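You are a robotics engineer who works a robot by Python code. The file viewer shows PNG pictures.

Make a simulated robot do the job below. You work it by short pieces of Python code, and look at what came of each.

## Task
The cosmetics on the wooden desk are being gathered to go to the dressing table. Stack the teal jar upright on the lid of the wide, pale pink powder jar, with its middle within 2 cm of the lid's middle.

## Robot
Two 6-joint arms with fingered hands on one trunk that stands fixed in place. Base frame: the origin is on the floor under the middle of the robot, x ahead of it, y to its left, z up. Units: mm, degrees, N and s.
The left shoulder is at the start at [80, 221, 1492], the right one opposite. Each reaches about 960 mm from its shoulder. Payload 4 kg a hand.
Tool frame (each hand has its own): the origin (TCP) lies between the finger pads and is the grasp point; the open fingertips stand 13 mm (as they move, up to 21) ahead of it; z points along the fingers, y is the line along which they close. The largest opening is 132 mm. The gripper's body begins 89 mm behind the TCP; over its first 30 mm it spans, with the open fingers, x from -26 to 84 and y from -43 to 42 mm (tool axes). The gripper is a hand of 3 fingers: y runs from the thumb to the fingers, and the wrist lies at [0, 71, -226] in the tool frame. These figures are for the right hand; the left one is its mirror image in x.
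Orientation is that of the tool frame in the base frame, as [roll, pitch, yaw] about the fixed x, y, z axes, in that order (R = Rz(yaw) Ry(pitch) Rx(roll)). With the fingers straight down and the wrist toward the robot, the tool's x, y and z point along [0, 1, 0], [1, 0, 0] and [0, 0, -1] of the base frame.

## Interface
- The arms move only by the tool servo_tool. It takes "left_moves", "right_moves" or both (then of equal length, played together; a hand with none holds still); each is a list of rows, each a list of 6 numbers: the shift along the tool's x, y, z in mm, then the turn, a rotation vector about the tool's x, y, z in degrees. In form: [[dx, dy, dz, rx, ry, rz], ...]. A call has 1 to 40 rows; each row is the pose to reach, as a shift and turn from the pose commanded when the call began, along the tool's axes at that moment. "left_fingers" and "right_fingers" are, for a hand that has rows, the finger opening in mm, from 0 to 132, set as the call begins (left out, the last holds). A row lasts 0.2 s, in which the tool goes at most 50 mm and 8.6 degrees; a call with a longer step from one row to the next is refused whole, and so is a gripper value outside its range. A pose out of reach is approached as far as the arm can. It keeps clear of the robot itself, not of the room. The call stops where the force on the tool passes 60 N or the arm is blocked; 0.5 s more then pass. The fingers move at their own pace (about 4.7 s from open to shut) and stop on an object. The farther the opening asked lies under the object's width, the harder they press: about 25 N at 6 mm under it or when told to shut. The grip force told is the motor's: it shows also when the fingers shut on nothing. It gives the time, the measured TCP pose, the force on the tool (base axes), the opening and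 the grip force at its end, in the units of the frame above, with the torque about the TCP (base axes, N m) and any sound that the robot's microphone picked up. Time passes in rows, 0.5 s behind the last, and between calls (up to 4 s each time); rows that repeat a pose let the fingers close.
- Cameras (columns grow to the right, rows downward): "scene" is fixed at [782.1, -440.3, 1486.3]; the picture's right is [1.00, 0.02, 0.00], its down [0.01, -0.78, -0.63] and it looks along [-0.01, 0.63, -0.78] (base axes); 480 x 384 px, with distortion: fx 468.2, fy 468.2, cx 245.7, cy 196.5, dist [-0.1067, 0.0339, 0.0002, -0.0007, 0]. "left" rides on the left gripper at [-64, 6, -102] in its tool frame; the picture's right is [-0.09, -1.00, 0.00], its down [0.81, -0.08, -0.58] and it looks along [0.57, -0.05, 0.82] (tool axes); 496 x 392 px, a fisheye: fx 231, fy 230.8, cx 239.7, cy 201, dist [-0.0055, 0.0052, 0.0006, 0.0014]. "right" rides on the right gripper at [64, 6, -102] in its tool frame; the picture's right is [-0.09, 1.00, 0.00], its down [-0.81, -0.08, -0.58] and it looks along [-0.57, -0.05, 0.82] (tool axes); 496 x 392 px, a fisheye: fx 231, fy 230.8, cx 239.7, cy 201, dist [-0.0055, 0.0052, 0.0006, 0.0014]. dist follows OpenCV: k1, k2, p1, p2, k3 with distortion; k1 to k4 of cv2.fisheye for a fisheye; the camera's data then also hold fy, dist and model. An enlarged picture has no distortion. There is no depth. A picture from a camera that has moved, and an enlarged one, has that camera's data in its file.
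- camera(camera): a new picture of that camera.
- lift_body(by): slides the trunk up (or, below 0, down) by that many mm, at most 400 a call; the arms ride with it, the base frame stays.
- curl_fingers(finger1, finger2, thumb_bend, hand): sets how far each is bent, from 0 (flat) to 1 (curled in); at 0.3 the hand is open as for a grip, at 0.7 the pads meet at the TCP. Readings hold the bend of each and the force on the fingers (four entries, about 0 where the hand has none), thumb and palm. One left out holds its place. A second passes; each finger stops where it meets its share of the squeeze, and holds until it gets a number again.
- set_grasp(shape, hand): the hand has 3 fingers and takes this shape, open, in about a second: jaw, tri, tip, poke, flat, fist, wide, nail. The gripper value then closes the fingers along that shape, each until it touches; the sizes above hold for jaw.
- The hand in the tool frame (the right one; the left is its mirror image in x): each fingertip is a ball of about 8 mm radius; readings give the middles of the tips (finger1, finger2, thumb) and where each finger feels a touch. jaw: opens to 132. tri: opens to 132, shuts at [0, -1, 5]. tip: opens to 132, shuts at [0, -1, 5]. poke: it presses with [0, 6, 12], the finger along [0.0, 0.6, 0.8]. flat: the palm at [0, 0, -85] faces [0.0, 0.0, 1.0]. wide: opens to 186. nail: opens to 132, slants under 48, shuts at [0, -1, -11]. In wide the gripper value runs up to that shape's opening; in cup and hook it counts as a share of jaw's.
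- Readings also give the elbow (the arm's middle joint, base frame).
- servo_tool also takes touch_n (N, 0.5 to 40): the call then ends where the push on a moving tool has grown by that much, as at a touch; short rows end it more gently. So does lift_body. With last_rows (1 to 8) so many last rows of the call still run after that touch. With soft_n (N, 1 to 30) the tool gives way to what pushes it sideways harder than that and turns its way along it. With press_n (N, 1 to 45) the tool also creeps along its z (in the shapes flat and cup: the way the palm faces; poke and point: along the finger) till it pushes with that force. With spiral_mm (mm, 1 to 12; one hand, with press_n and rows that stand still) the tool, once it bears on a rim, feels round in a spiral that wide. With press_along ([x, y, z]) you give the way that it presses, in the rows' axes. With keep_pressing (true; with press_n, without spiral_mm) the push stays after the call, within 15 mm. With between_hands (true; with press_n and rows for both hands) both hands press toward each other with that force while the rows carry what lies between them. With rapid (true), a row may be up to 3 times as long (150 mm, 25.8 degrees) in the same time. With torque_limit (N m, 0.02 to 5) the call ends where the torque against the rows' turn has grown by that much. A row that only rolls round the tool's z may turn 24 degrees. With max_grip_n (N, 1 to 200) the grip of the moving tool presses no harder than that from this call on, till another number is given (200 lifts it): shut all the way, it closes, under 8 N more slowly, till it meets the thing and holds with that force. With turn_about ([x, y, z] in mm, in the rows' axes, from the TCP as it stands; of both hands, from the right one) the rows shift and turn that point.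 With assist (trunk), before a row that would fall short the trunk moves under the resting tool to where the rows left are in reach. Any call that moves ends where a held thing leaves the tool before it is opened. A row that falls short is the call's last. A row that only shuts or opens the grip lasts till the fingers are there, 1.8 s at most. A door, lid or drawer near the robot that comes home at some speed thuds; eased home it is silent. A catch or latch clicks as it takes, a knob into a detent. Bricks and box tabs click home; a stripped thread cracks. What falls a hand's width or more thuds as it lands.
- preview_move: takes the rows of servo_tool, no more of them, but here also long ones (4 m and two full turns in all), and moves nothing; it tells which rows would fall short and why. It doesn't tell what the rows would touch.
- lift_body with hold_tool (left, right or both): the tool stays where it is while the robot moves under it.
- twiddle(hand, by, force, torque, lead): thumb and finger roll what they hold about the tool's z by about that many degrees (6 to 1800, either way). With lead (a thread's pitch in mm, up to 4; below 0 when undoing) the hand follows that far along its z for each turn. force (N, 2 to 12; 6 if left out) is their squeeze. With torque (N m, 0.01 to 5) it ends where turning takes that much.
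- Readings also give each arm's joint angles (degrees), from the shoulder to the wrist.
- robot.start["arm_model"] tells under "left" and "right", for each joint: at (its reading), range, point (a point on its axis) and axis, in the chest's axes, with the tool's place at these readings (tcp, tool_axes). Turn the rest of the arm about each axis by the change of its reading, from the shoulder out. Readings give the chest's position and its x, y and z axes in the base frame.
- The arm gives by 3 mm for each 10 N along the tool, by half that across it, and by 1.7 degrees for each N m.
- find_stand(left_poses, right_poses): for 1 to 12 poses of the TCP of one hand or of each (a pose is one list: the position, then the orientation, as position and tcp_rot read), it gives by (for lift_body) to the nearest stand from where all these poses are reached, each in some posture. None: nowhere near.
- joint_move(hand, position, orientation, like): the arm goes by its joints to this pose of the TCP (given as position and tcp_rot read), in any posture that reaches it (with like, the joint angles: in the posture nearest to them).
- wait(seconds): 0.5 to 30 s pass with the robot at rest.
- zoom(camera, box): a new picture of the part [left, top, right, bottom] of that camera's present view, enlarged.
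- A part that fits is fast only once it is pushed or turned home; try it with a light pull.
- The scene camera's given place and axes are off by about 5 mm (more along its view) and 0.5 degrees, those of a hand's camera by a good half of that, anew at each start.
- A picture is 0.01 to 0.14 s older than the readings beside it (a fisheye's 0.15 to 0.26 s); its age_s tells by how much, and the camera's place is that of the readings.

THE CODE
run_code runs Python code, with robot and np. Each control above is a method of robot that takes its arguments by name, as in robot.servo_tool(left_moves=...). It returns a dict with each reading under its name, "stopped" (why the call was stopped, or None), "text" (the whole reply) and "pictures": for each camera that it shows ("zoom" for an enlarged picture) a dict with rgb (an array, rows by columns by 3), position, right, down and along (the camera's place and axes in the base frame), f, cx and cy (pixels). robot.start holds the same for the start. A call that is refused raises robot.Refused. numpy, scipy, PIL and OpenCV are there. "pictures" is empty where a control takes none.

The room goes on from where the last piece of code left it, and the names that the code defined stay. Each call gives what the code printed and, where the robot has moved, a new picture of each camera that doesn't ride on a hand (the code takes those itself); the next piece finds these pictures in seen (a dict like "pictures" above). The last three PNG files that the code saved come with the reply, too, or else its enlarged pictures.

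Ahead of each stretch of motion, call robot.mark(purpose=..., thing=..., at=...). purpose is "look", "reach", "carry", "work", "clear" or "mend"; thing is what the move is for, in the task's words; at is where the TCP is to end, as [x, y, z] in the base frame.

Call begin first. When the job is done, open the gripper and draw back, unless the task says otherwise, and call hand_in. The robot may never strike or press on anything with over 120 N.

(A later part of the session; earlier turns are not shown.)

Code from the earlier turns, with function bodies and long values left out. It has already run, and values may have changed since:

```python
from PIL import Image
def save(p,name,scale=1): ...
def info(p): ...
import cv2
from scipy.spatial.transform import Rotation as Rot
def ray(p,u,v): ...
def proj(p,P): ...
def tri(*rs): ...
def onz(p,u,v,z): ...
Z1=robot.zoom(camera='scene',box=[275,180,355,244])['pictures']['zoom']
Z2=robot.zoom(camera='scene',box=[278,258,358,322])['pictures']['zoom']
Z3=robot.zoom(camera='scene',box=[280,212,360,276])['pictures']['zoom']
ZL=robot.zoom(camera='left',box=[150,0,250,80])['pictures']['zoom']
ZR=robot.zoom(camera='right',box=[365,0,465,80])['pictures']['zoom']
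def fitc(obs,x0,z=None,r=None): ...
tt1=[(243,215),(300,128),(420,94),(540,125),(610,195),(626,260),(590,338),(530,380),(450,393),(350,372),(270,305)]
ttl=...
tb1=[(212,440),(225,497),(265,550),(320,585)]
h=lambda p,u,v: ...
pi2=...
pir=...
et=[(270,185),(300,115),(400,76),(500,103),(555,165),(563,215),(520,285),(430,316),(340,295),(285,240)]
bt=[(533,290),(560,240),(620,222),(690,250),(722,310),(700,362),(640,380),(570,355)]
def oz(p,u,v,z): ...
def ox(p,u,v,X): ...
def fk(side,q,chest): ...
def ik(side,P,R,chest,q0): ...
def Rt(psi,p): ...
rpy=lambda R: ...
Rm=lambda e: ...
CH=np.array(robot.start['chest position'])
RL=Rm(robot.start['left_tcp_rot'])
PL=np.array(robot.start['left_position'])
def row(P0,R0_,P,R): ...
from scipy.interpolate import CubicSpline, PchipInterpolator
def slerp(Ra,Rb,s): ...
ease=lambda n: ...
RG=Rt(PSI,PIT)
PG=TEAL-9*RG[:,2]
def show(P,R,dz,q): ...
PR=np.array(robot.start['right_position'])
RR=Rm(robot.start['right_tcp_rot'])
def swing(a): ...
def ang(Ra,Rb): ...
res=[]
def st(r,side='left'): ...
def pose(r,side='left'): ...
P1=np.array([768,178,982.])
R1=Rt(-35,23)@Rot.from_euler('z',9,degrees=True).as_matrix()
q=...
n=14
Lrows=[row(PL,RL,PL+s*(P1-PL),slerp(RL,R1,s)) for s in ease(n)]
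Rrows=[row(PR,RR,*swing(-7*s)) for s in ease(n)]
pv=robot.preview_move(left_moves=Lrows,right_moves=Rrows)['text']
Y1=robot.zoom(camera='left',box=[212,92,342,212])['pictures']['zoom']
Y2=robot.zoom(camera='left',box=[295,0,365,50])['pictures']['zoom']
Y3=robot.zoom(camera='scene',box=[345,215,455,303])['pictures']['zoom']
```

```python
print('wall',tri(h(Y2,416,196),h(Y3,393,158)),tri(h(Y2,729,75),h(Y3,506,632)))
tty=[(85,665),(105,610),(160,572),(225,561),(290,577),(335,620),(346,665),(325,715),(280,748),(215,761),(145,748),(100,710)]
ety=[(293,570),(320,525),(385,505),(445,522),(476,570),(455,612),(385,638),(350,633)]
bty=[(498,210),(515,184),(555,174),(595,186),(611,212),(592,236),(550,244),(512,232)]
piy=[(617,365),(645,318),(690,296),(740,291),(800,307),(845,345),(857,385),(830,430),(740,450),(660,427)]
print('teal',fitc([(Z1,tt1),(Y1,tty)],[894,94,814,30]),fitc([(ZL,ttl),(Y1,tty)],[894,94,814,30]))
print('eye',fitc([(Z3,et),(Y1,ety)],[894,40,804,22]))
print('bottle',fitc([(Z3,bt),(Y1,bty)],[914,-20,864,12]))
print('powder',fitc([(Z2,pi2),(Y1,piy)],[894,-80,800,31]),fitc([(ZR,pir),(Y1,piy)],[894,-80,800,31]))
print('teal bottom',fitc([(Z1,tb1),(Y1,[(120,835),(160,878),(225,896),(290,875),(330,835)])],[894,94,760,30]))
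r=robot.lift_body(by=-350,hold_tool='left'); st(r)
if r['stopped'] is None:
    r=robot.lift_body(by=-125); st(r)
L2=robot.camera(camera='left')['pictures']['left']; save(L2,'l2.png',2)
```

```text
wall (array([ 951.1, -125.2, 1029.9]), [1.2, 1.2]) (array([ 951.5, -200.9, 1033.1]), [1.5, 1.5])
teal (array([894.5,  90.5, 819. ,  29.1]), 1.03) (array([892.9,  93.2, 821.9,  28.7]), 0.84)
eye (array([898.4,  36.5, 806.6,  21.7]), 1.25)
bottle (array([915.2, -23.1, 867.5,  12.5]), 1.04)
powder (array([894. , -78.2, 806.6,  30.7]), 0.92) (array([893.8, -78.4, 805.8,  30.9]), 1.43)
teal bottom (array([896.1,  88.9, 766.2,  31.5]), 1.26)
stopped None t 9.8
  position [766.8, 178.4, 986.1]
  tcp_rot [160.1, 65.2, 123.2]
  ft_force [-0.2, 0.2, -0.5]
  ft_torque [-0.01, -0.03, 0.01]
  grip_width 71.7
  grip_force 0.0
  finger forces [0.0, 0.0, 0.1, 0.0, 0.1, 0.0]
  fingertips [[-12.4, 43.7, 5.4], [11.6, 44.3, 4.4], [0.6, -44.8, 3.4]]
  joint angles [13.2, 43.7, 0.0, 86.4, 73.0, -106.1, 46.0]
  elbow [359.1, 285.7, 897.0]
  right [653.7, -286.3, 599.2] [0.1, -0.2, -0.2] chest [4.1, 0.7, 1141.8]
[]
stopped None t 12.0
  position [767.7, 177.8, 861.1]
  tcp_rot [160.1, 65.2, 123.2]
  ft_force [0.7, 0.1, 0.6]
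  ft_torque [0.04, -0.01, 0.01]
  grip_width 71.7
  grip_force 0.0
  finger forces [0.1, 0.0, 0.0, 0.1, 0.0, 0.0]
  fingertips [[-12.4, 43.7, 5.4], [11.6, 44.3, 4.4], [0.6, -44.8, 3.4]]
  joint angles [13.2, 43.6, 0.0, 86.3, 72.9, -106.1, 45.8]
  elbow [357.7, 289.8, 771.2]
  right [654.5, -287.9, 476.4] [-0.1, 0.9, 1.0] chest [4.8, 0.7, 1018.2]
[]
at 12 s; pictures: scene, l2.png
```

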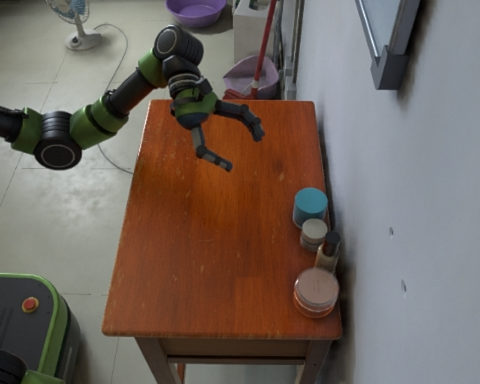

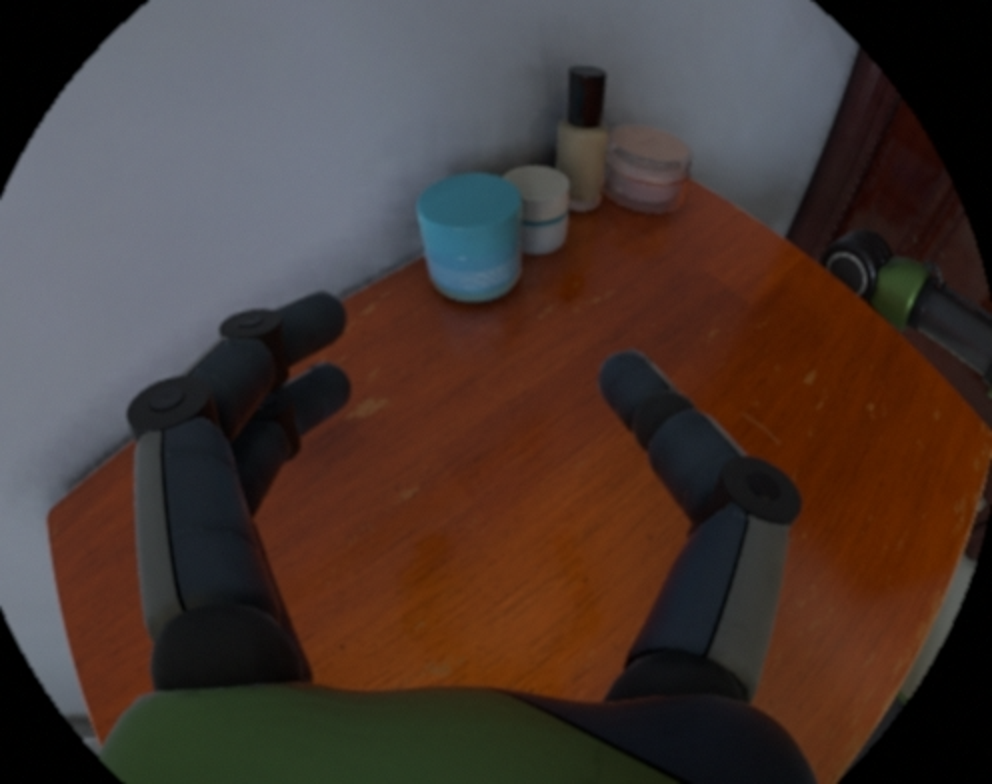

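```python
CHn=np.array(r['chest position']); Pc,Rc_=pose(r)
print('fk err',fk('left',r['left_joint angles'],CHn)[0]-Pc)
TEAL=np.array([894.5,91.5,792.])
for dz in (0,-30):
  for psi in (-41,-43):
    for p in (14,17,20,23):
        R=Rt(psi,p); P=TEAL-4*R[:,2]
        q,e=ik('left',P,R,CHn+[0,0,dz],[6,66,0,25,75,-89,13])
        w=P+R@[0,71,-226]
        t=robot.preview_move(left_moves=[row(Pc,Rc_,P-[0,0,dz],R)])['text'].split('\n')[0]
        print(dz,psi,p,q,round(e,1),round(np.linalg.norm(w-CHn-[74.2,220.8,dz]),1),t[:110])
Y4=robot.zoom(camera='left',box=[195,25,355,165])['pictures']['zoom']; save(Y4,'y4.png',2)
Y5=robot.zoom(camera='left',box=[120,75,360,255])['pictures']['zoom']
def overlay(p,name,circles=(),balls=(),sc=2):
    im=cv2.resize(p['rgb'],None,fx=sc,fy=sc,interpolation=cv2.INTER_CUBIC)
    a=np.linspace(0,2*np.pi,48,endpoint=False)
    def dots(X,c):
        for u,v in proj(p,X): cv2.circle(im,(int(round((u+.5)*sc-.5)),int(round((v+.5)*sc-.5))),1,c,-1)
    for x,y,z,rr in circles: dots(np.stack([x+rr*np.cos(a),y+rr*np.sin(a),z+0*a],1),(255,255,0))
    for B,rr in balls:
        d=B-np.array(p['position']); d/=np.linalg.norm(d); e1=np.cross(d,[0,0,1.]); e1/=np.linalg.norm(e1); e2=np.cross(d,e1)
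        dots(B+rr*(np.outer(np.cos(a),e1)+np.outer(np.sin(a),e2)),(0,255,0))
    Image.fromarray(im).save(name)
CIR=[(894.5,91.5,818,29.2),(894.5,91.5,762,29.2),(898,37,806,22),(898,37,762,22),(915,-23,867,12.5),(893.5,-78,805,35.7),(893.5,-78,762,35.7)]
overlay(Y5,'y5.png',CIR,[(Pc+Rc_@np.array(t),8) for t in r['left_fingertips']])
Y6=robot.zoom(camera='scene',box=[160,85,290,185])['pictures']['zoom']
overlay(Y6,'y6.png',[],[(Pc+Rc_@np.array(t),8) for t in r['left_fingertips']])
```

```text
fk err [-4.3  0.6  6.2]
0 -41 14 [  5.7  65.1   0.   22.8  79.4 -87.3   7.7] 0.0 717.7 every row is in reach
0 -41 17 [  5.5  65.7   0.   23.6  77.  -87.8  11.1] 0.0 717.2 every row is in reach
0 -41 20 [  5.3  66.7   0.   23.4  74.8 -88.2  14. ] 0.0 717.4 every row is in reach
0 -41 23 [  5.1  68.3   0.   22.1  72.5 -88.7  16.3] 0.0 718.1 every row is in reach
0 -43 14 [  6.   70.2   0.   12.5  79.4 -88.1   2.2] 3.3 725.0 every row is in reach
0 -43 17 [  5.8  71.1   0.   12.5  77.1 -88.3   5.1] 2.9 724.4 every row is in reach
0 -43 20 [  5.5  72.    0.   12.5  74.8 -88.6   8. ] 2.9 724.4 every row is in reach
0 -43 23 [  5.3  72.9   0.   12.5  72.5 -88.9  10.9] 3.5 725.1 every row is in reach
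-30 -41 14 [  5.7  63.6   0.   30.9  79.1 -88.5  14.2] 0.0 711.2 every row is in reach
-30 -41 17 [  5.5  64.5   0.   30.9  76.9 -89.2  17.2] 0.0 711.2 every row is in reach
-30 -41 20 [  5.3  65.8   0.   30.3  74.7 -89.8  19.8] 0.0 711.8 every row is in reach
-30 -41 23 [  5.1  67.3   0.   29.   72.5 -90.5  22. ] 0.0 713.0 every row is in reach
-30 -43 14 [  6.   68.2   0.   21.4  79.3 -89.9   9. ] 0.0 718.5 every row is in reach
-30 -43 17 [  5.8  69.1   0.   21.6  77.  -90.3  12. ] 0.0 718.4 every row is in reach
-30 -43 20 [  5.6  70.5   0.   20.6  74.8 -90.7  14.3] 0.0 718.9 every row is in reach
-30 -43 23 [  5.3  72.8   0.   17.6  72.6 -90.8  15.7] 0.0 720.1 every row is in reach
at 12 s; pictures: scene, y4.png, y5.png, y6.png
```

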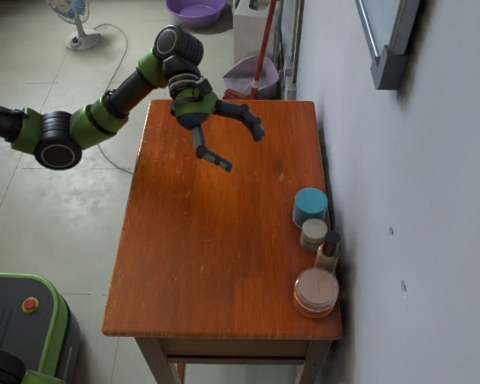

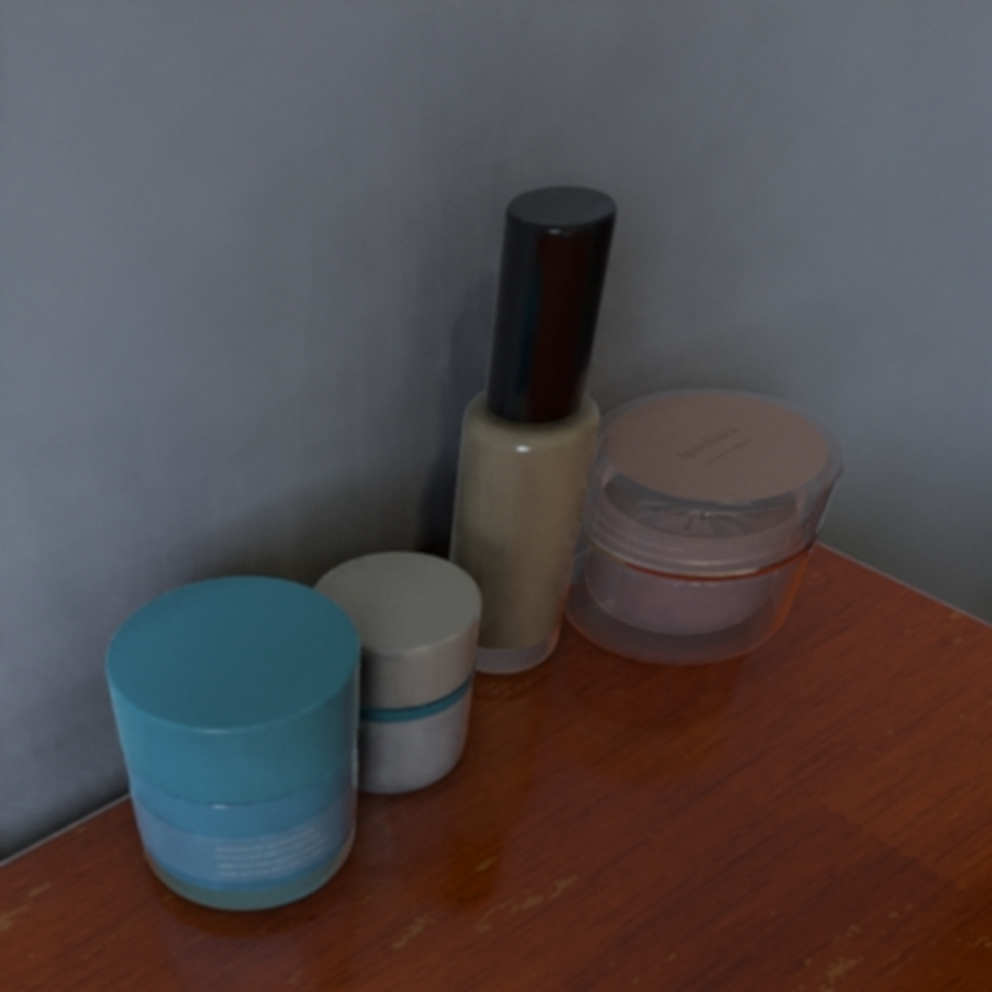

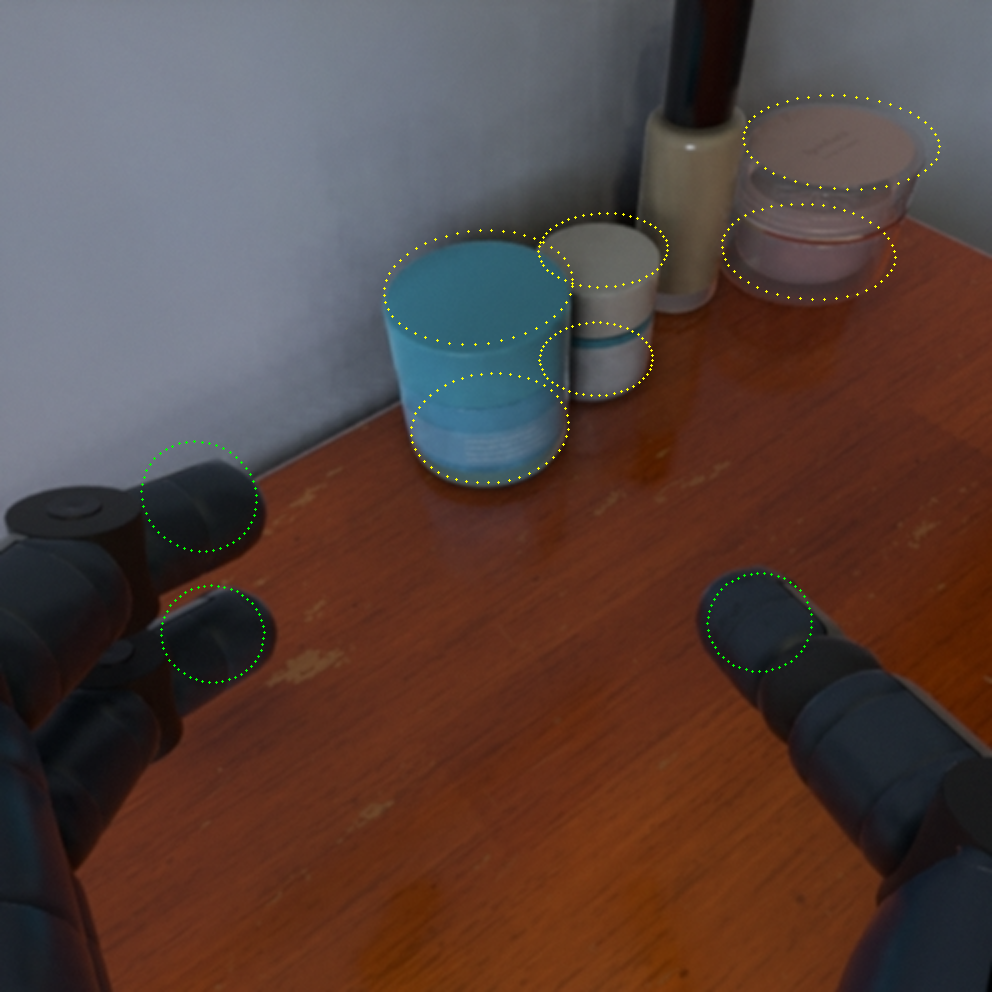

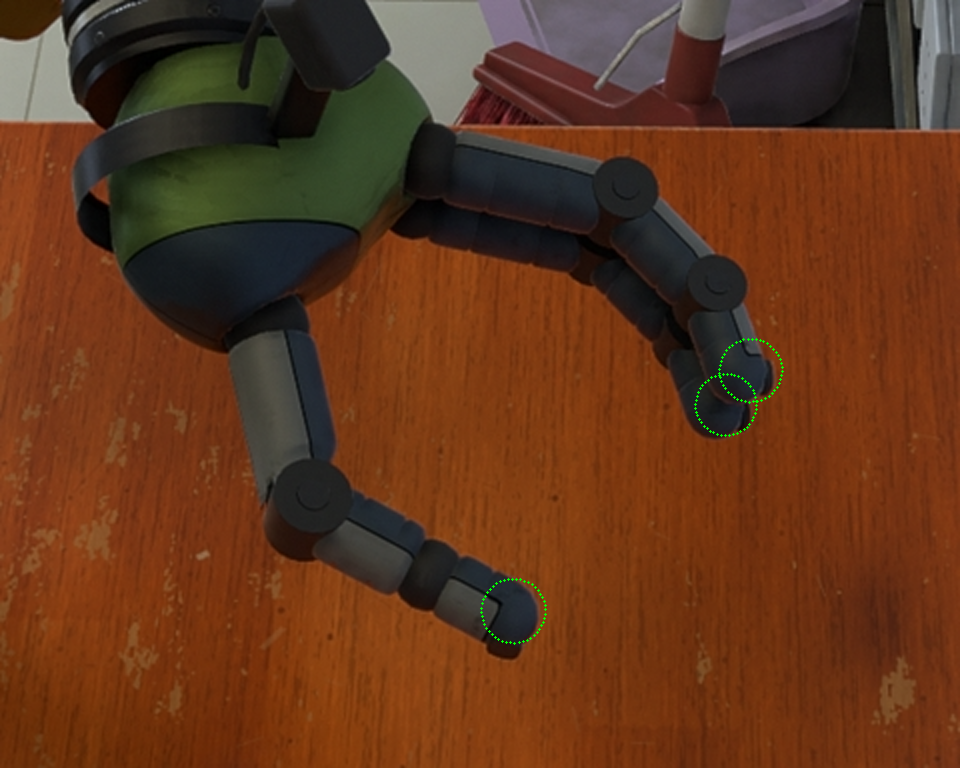

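```python
PSI,PIT=-41.5,18
RG=Rt(PSI,PIT); TEAL=np.array([895.5,91.5,791.]); PG=TEAL-3*RG[:,2]; PP=PG-50*RG[:,2]
rows=[row(Pc,Rc_,Pc+s*(PP-Pc),slerp(Rc_,RG,s)) for s in ease(8)]
pv=robot.preview_move(left_moves=rows+[row(Pc,Rc_,PG,RG)])['text']; print(pv)
if 'short' not in pv:
    robot.mark(purpose='reach',thing='teal jar',at=[float(v) for v in PG])
    r=robot.servo_tool(left_moves=rows); st(r); Pc,Rc_=pose(r); print(PP,Pc,np.degrees(Rot.from_matrix(Rc_@RG.T).as_rotvec()))
    tips=[(Pc+Rc_@np.array(t),8) for t in r['left_fingertips']]
    X1=robot.zoom(camera='left',box=[130,55,370,245])['pictures']['zoom']; overlay(X1,'x1.png',CIR,tips)
    X2=robot.zoom(camera='scene',box=[225,150,355,254])['pictures']['zoom']; overlay(X2,'x2.png',CIR,tips)
```

```text
every row is in reach
left fingertips at the last pose, as now bent (base frame): [[929.0, 121.0, 801.0], [924.0, 126.0, 778.0], [867.0, 57.0, 790.0]]
stopped None t 14.8
  position [858.9, 124.6, 808.9]
  tcp_rot [179.5, 72.3, 138.0]
  ft_force [0.5, -0.4, -0.2]
  ft_torque [-0.02, 0.0, -0.01]
  grip_width 71.7
  grip_force 0.1
  finger forces [0.0, 0.0, 0.1, 0.0, 0.0, 0.1]
  fingertips [[-12.4, 43.7, 5.4], [11.6, 44.3, 4.4], [0.6, -44.8, 3.4]]
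  joint angles [8.5, 54.5, 0.0, 49.9, 77.1, -94.5, 24.9]
  elbow [403.4, 268.7, 831.4]
  right [654.5, -287.9, 475.9] [-0.7, -0.4, 0.3] chest [5.1, 0.6, 1018.1]
["left joints allow a turn about the tool's z of: [210.0, -120.0]"]
[857.7 124.9 807.4] [858.9 124.6 808.9] [-0.1 -0.3 -0. ]
at 15 s; pictures: scene, x1.png, x2.png
```

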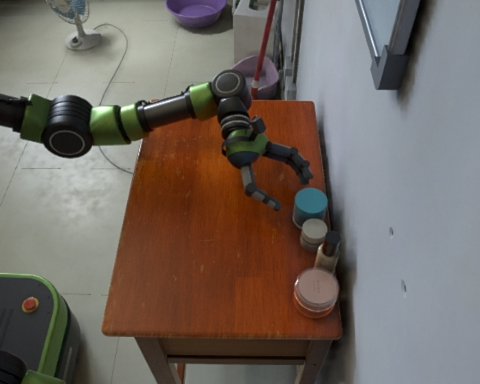

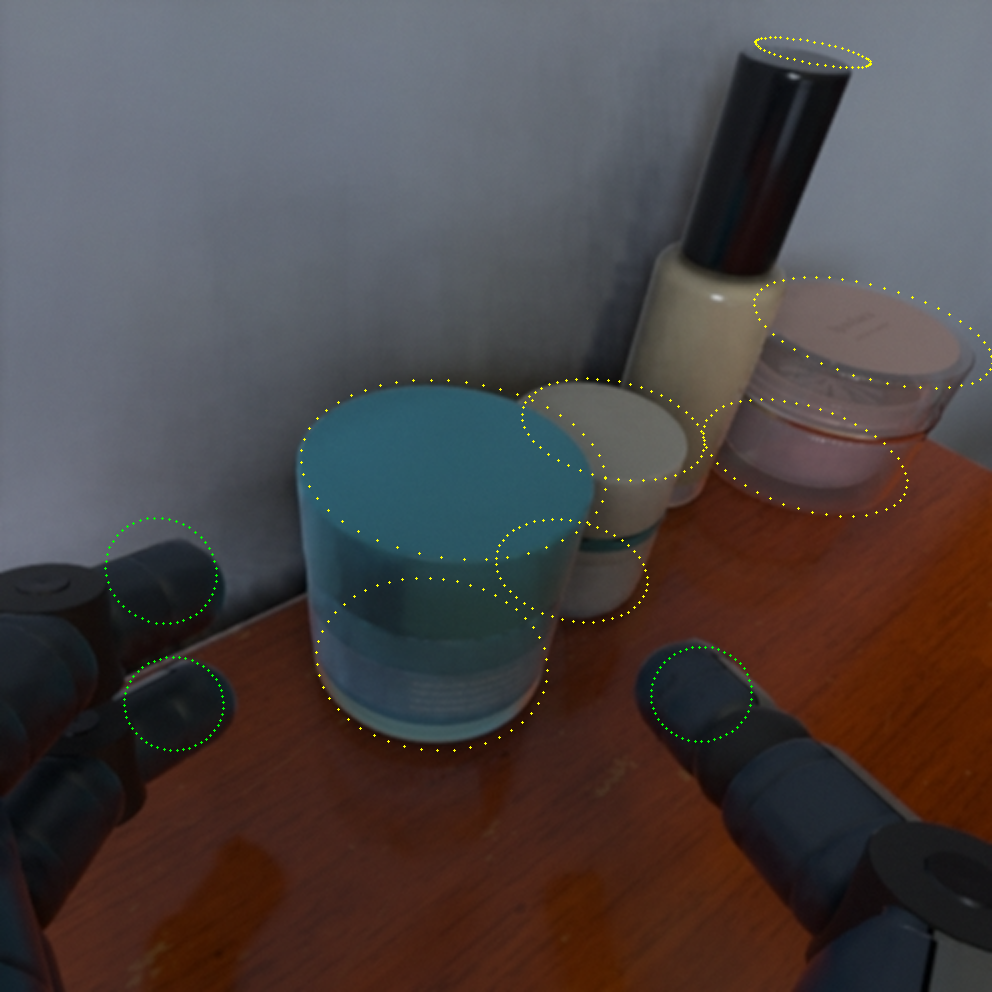

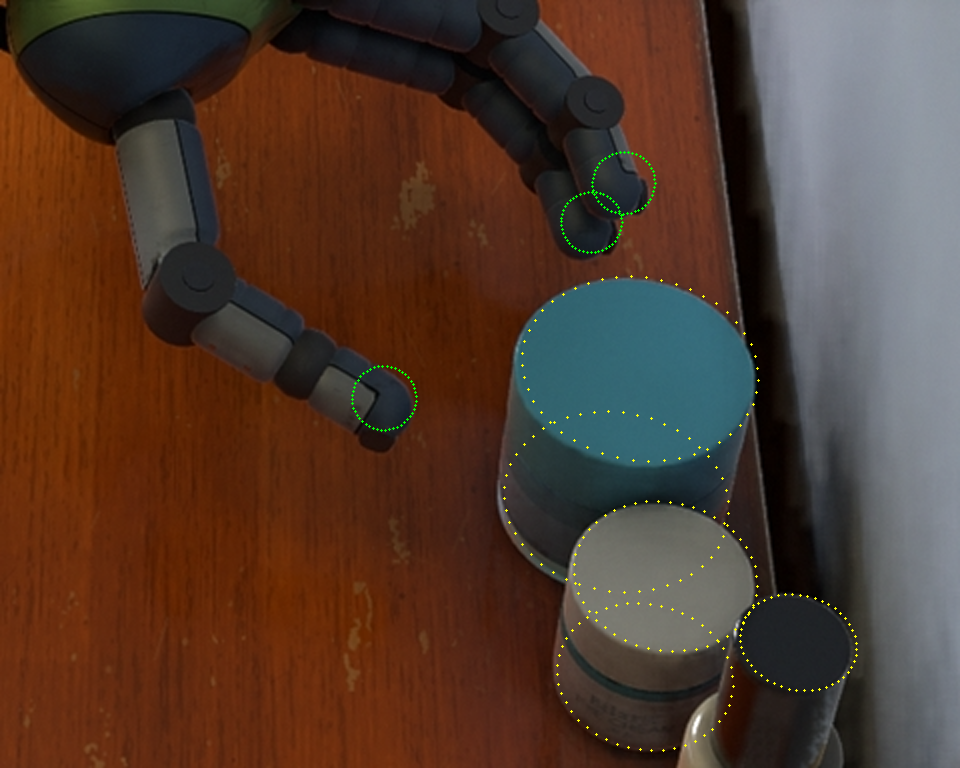

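```python
TEAL=np.array([895.7,92.2,791.5]); PG=TEAL-3.5*RG[:,2]
rows=[row(Pc,Rc_,Pc+s*(PG-Pc),Rc_) for s in (.1,.2,.3,.4,.5,.6,.7,.8,.9,.97,1)]
robot.mark(purpose='reach',thing='teal jar',at=[float(v) for v in PG])
r=robot.servo_tool(left_moves=rows,touch_n=5); st(r); Pc,Rc_=pose(r); print(PG,Pc,np.degrees(Rot.from_matrix(Rc_@RG.T).as_rotvec()))
tips=[(Pc+Rc_@np.array(t),8) for t in r['left_fingertips']]
X1=robot.zoom(camera='left',box=[130,75,370,275])['pictures']['zoom']; overlay(X1,'x1.png',CIR,tips)
X2=robot.zoom(camera='scene',box=[255,170,355,250])['pictures']['zoom']; overlay(X2,'x2.png',CIR,tips)
```

```text
stopped None t 18.4
  position [891.5, 93.6, 789.1]
  tcp_rot [179.5, 72.3, 138.0]
  ft_force [-0.3, -0.1, 0.0]
  ft_torque [0.03, -0.01, 0.02]
  grip_width 71.7
  grip_force 0.2
  finger forces [0.0, 0.0, 0.1, 0.0, 0.0, 0.1]
  fingertips [[-12.4, 43.7, 5.4], [11.6, 44.3, 4.4], [0.6, -44.8, 3.4]]
  joint angles [5.6, 64.4, 0.0, 27.3, 76.3, -88.8, 13.3]
  elbow [433.5, 255.0, 890.3]
  right [654.7, -286.8, 474.8] [-1.1, 0.5, -0.2] chest [5.2, 0.5, 1018.1]
["left joints allow a turn about the tool's z of: [200.0, -120.0]"]
[893.2  94.4 792.6] [891.5  93.6 789.1] [-0.1 -0.3 -0. ]
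at 18 s; pictures: scene, x1.png, x2.png
```

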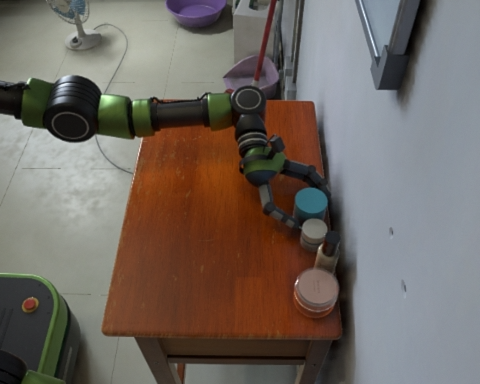

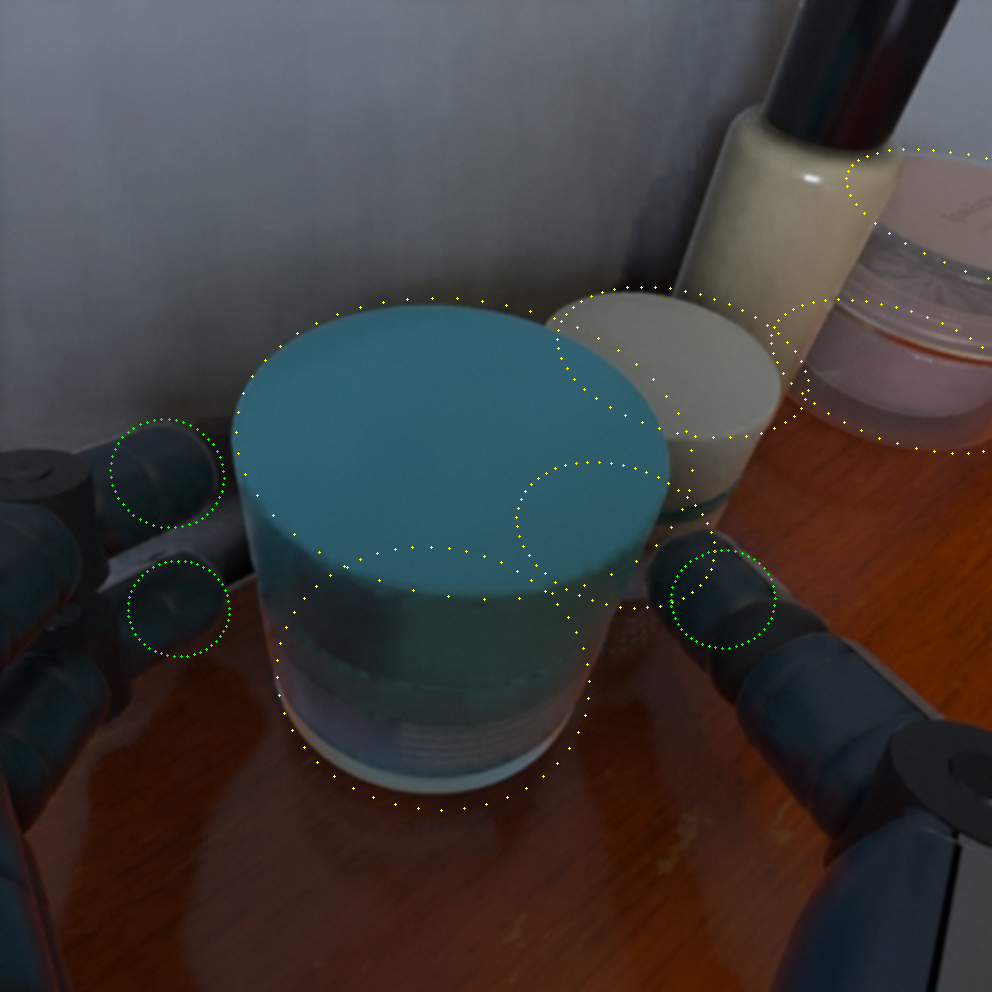

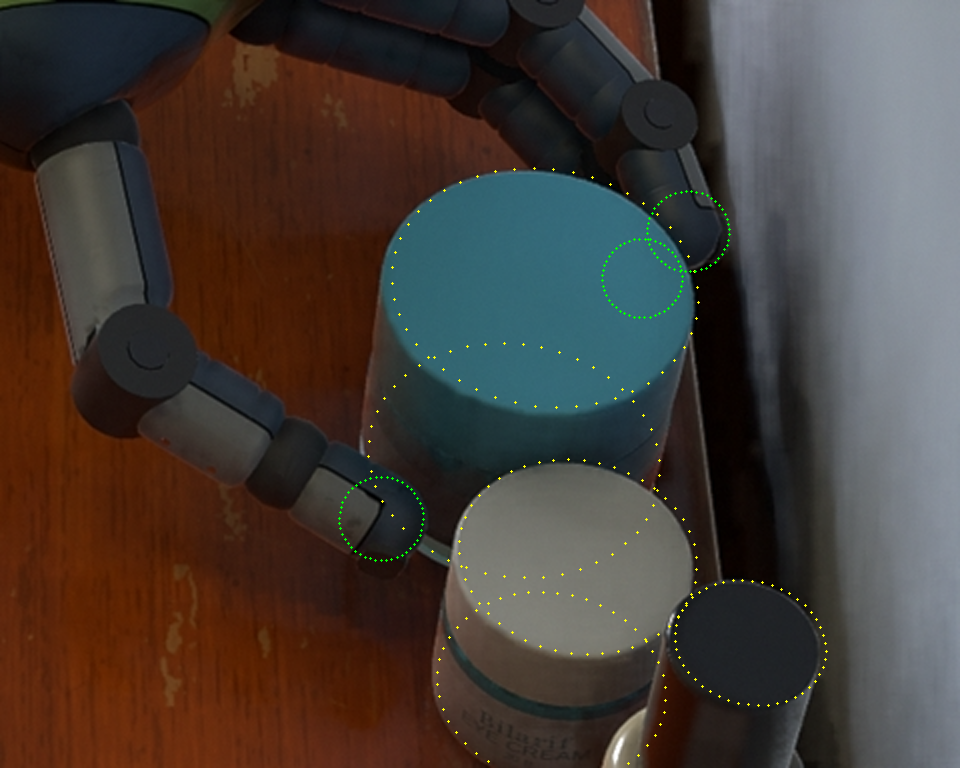

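```python
r=robot.servo_tool(left_moves=[[0,0.8,1,0,0,0]]*5,left_fingers=0,max_grip_n=15); st(r); Pc,Rc_=pose(r)
print(r['text'])
tips=[(Pc+Rc_@np.array(t),8) for t in r['left_fingertips']]
G1=robot.zoom(camera='left',box=[130,75,370,275])['pictures']['zoom']; overlay(G1,'x1.png',[],tips)
G2=robot.zoom(camera='scene',box=[255,170,355,250])['pictures']['zoom']; overlay(G2,'x2.png',CIR,tips)
```

```text
stopped None t 19.9
  position [893.4, 94.5, 789.8]
  tcp_rot [179.1, 72.3, 137.7]
  ft_force [-1.2, -0.1, -0.2]
  ft_torque [0.03, -0.02, -0.03]
  grip_width 52.9
  grip_force 15.3
  finger forces [6.5, 6.7, 0.0, 0.1, 14.0, 0.0]
  fingertips [[-12.3, 35.0, 5.4], [12.3, 33.4, 5.2], [-0.2, -34.9, 4.6]]
  joint angles [5.7, 65.1, 0.0, 25.8, 76.3, -88.6, 12.5]
  elbow [433.6, 254.9, 895.2]
  right [654.6, -286.9, 474.8] [-0.8, -0.2, 0.0] chest [5.1, 0.4, 1018.1]
["left joints allow a turn about the tool's z of: [200.0, -120.0]"]
t: 19.9
left_position: [893.4, 94.5, 789.8]
left_tcp_rot: [179.1, 72.3, 137.7]
left_ft_force: [-1.2, -0.1, -0.2]
left_mean force: [-0.48, 0.02, 0.3]
left_ft_torque: [0.03, -0.02, -0.03]
left_grip_width: 52.9
left_grip_force: 15.3
left_shape: jaw
left_bend: [0.54, 0.54, 0.53]
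left_finger forces: [6.5, 6.7, 0.0, 0.1, 14.0, 0.0]
left_fingertips: [[-12.3, 35.0, 5.4], [12.3, 33.4, 5.2], [-0.2, -34.9, 4.6]]
left_touch: [[-10.8, 28.9, 5.2], [12.2, 28.6, 4.9], [0.2, -29.4, 4.5]]
left_joint angles: [5.7, 65.1, 0.0, 25.8, 76.3, -88.6, 12.5]
left_elbow: [433.6, 254.9, 895.2]
right_position: [654.6, -286.9, 474.8]
right_tcp_rot: [-179.9, -0.1, 83.1]
right_ft_force: [-0.8, -0.2, 0.0]
right_mean force: [0.22, 0.1, 0.01]
right_ft_torque: [0.03, 0.0, -0.04]
right_grip_width: 131.6
right_grip_force: 0.0
right_shape: jaw
right_bend: [0.3, 0.3, 0.3]
right_finger forces: [0.0, 0.1, 0.0, 0.0, 0.0, 0.0]
right_fingertips: [[11.7, 74.4, 5.2], [-11.9, 73.7, 5.4], [0.2, -74.4, 3.6]]
right_joint angles: [6.6, 53.9, 0.0, 21.4, 0.3, -115.1, 0.2]
right_elbow: [403.5, -258.1, 830.1]
left joints allow a turn about the tool's z of: [200.0, -120.0]
trunk travel left (down, up): [-270.0, 570.0]
chest position: [5.1, 0.4, 1018.1]
chest axes: [[1.0, -0.0001, -0.0042], [0.0001, 1.0, 0.0002], [0.0042, -0.0002, 1.0]]
at 20 s; pictures: scene, x1.png, x2.png
```

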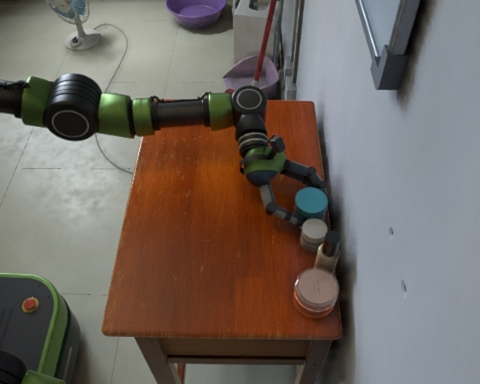

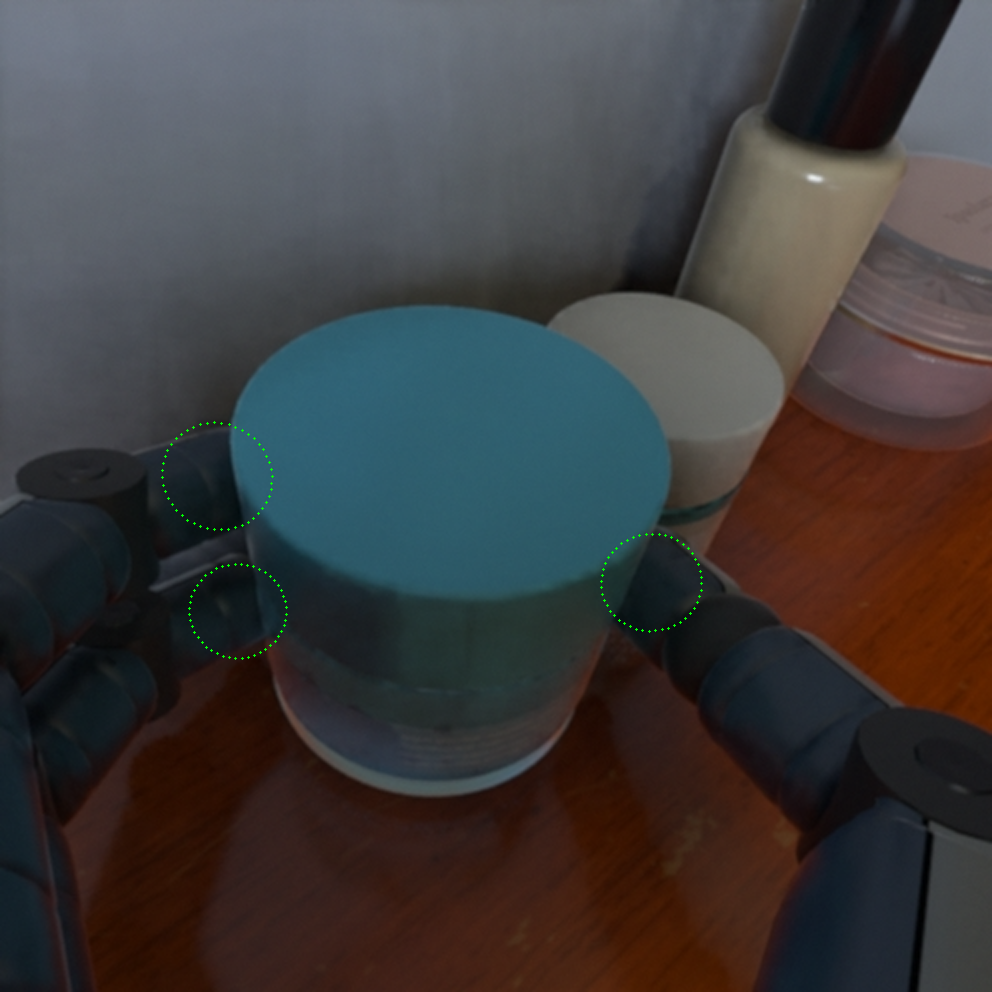

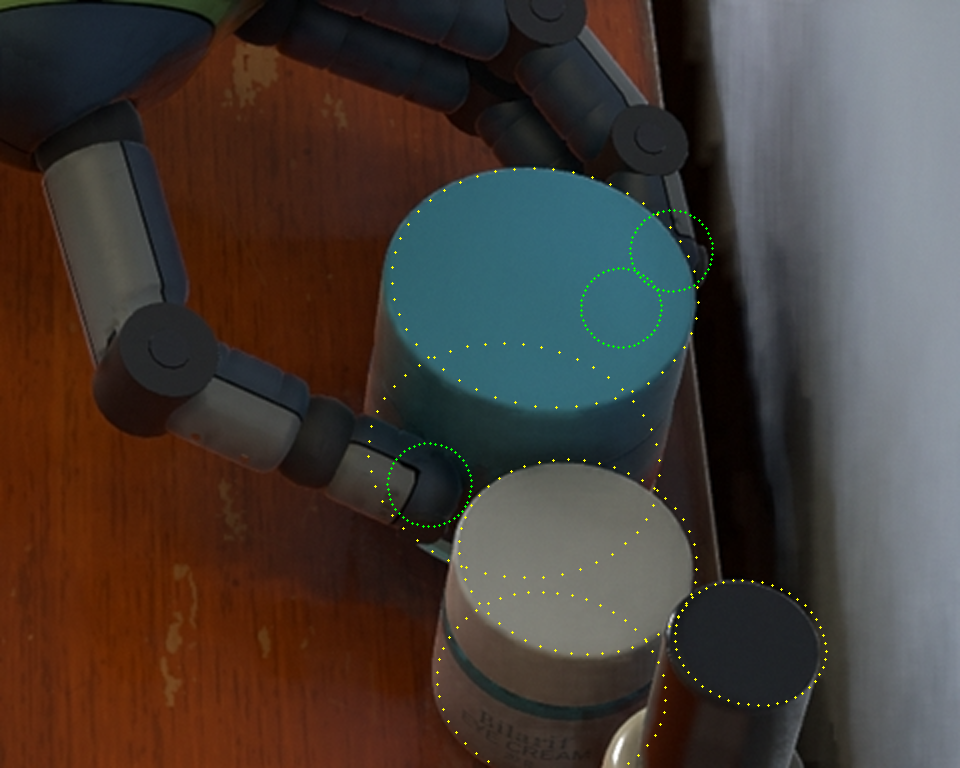

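```python
Pg,Rg=Pc.copy(),Rc_.copy()
JB=np.array([896.3,92.0,762.])          # middle of the jar's base at the grip
off=Rg.T@(JB-Pg)
W=np.array([[896.3,92,0,0],[894,94.5,25,0],[882,90,58,4],[858,50,72,20],[846,-10,72,41],[859,-66,70,58],[895,-78,60,66]])
d=np.r_[0,np.cumsum(np.linalg.norm(np.diff(W*[1,1,1,1.5],axis=0),axis=1))]
sp=PchipInterpolator(d/d[-1],W)
def jarpose(w):
    R=Rot.from_euler('z',w[3],degrees=True).as_matrix()@Rg
    return np.array([w[0],w[1],762+w[2]])-R@off,R
ws=[sp(s) for s in ease(24)]
for w in ws: print(w,'eye gap',round(np.hypot(w[0]-899.5,w[1]-37)-51.7,1),'bottle gap',round(np.hypot(w[0]-916.5,w[1]+23)-46.5,1))
rows=[row(Pg,Rg,*jarpose(w)) for w in ws]
pv=robot.preview_move(left_moves=rows)['text']; print(pv)
if 'short' not in pv:
    robot.mark(purpose='carry',thing='teal jar',at=[float(v) for v in jarpose([895,-78,43,66])[0]])
    r=robot.servo_tool(left_moves=rows); st(r); Pc,Rc_=pose(r)
    print('jar base',Pc+Rc_@off,'axis',np.round(100*Rc_@Rg.T@[0,0,1],2),r.get('left_touch'))
    H1=robot.zoom(camera='left',box=[130,75,370,275])['pictures']['zoom']; overlay(H1,'x1.png')
    H2=robot.zoom(camera='scene',box=[255,220,385,324])['pictures']['zoom']; overlay(H2,'x2.png',CIR[2:])
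    H3=robot.zoom(camera='left',box=[110,100,370,340])['pictures']['zoom']; overlay(H3,'x3.png',[(895,-78,805,35.7),(895,-78,762,35.7)])
```

```text
[896.3  92.2   1.3   0. ] eye gap 3.6 bottle gap 70.5
[896.2  92.9   5.    0. ] eye gap 4.3 bottle gap 71.1
[895.7  93.7  11.1   0. ] eye gap 5.1 bottle gap 72.0
[894.8  94.4  19.3   0. ] eye gap 5.8 bottle gap 72.8
[893.2  94.4  29.6   0.1] eye gap 6.1 bottle gap 73.2
[889.4  93.3  42.9   1.2] eye gap 5.5 bottle gap 72.9
[883.8  90.9  55.4   3.2] eye gap 4.5 bottle gap 72.0
[877.3  85.8  62.4   6.2] eye gap 1.9 bottle gap 69.1
[868.8  73.4  68.   11.3] eye gap -4.1 bottle gap 61.1
[860.7  57.3  71.5  17.3] eye gap -7.9 bottle gap 51.3
[855.5  42.   72.   23. ] eye gap -7.4 bottle gap 42.6
[851.   25.8  72.   28.8] eye gap -1.9 bottle gap 35.2
[847.6   9.   72.   34.7] eye gap 7.3 bottle gap 29.5
[846.   -7.5  72.   40.2] eye gap 17.9 bottle gap 25.7
[846.9 -24.5  71.9  45.3] eye gap 29.2 bottle gap 23.1
[849.8 -42.   71.5  50.1] eye gap 41.6 bottle gap 22.8
[854.  -56.4  70.8  54.3] eye gap 52.2 bottle gap 24.4
[858.6 -65.5  70.1  57.7] eye gap 58.6 bottle gap 25.3
[865.2 -70.6  68.5  60.4] eye gap 61.3 bottle gap 23.5
[874.1 -74.3  66.   62.5] eye gap 62.4 bottle gap 20.0
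[882.7 -76.5  63.6  64.1] eye gap 63.0 bottle gap 16.8
[889.4 -77.5  61.6  65.2] eye gap 63.3 bottle gap 14.4
[893.6 -77.9  60.4  65.8] eye gap 63.4 bottle gap 13.0
[895. -78.  60.  66.] eye gap 63.4 bottle gap 12.6
every row is in reach
left fingertips at the last pose, as now bent (base frame): [[885.0, -44.0, 860.0], [879.0, -48.0, 837.0], [910.0, -110.0, 849.0]]
stopped None t 26.1
  position [891.7, -77.6, 850.2]
  tcp_rot [178.8, 72.1, -156.8]
  ft_force [0.5, -0.2, -1.5]
  ft_torque [0.02, -0.01, 0.01]
  grip_width 52.9
  grip_force 14.8
  finger forces [7.5, 7.4, 0.0, 0.0, 14.9, 0.0]
  fingertips [[-11.8, 33.9, 4.8], [12.3, 33.4, 5.2], [-0.2, -34.9, 4.6]]
  joint angles [-29.0, 56.3, 0.0, 53.8, -20.1, -35.9, 120.9]
  elbow [369.7, 56.1, 845.0]
  right [654.7, -287.3, 474.5] [-0.3, 0.0, -0.1] chest [4.7, -0.5, 1018.0]
["left joints allow a turn about the tool's z of: [70.0, -20.0]"]
jar base [895.1 -76.  822.4] axis [  0.4  -0.  100. ] [[-10.3, 29.2, 4.7], [12.0, 28.2, 5.9], [-0.4, -29.7, 4.7]]
at 26 s; pictures: scene, x1.png, x2.png, x3.png
```

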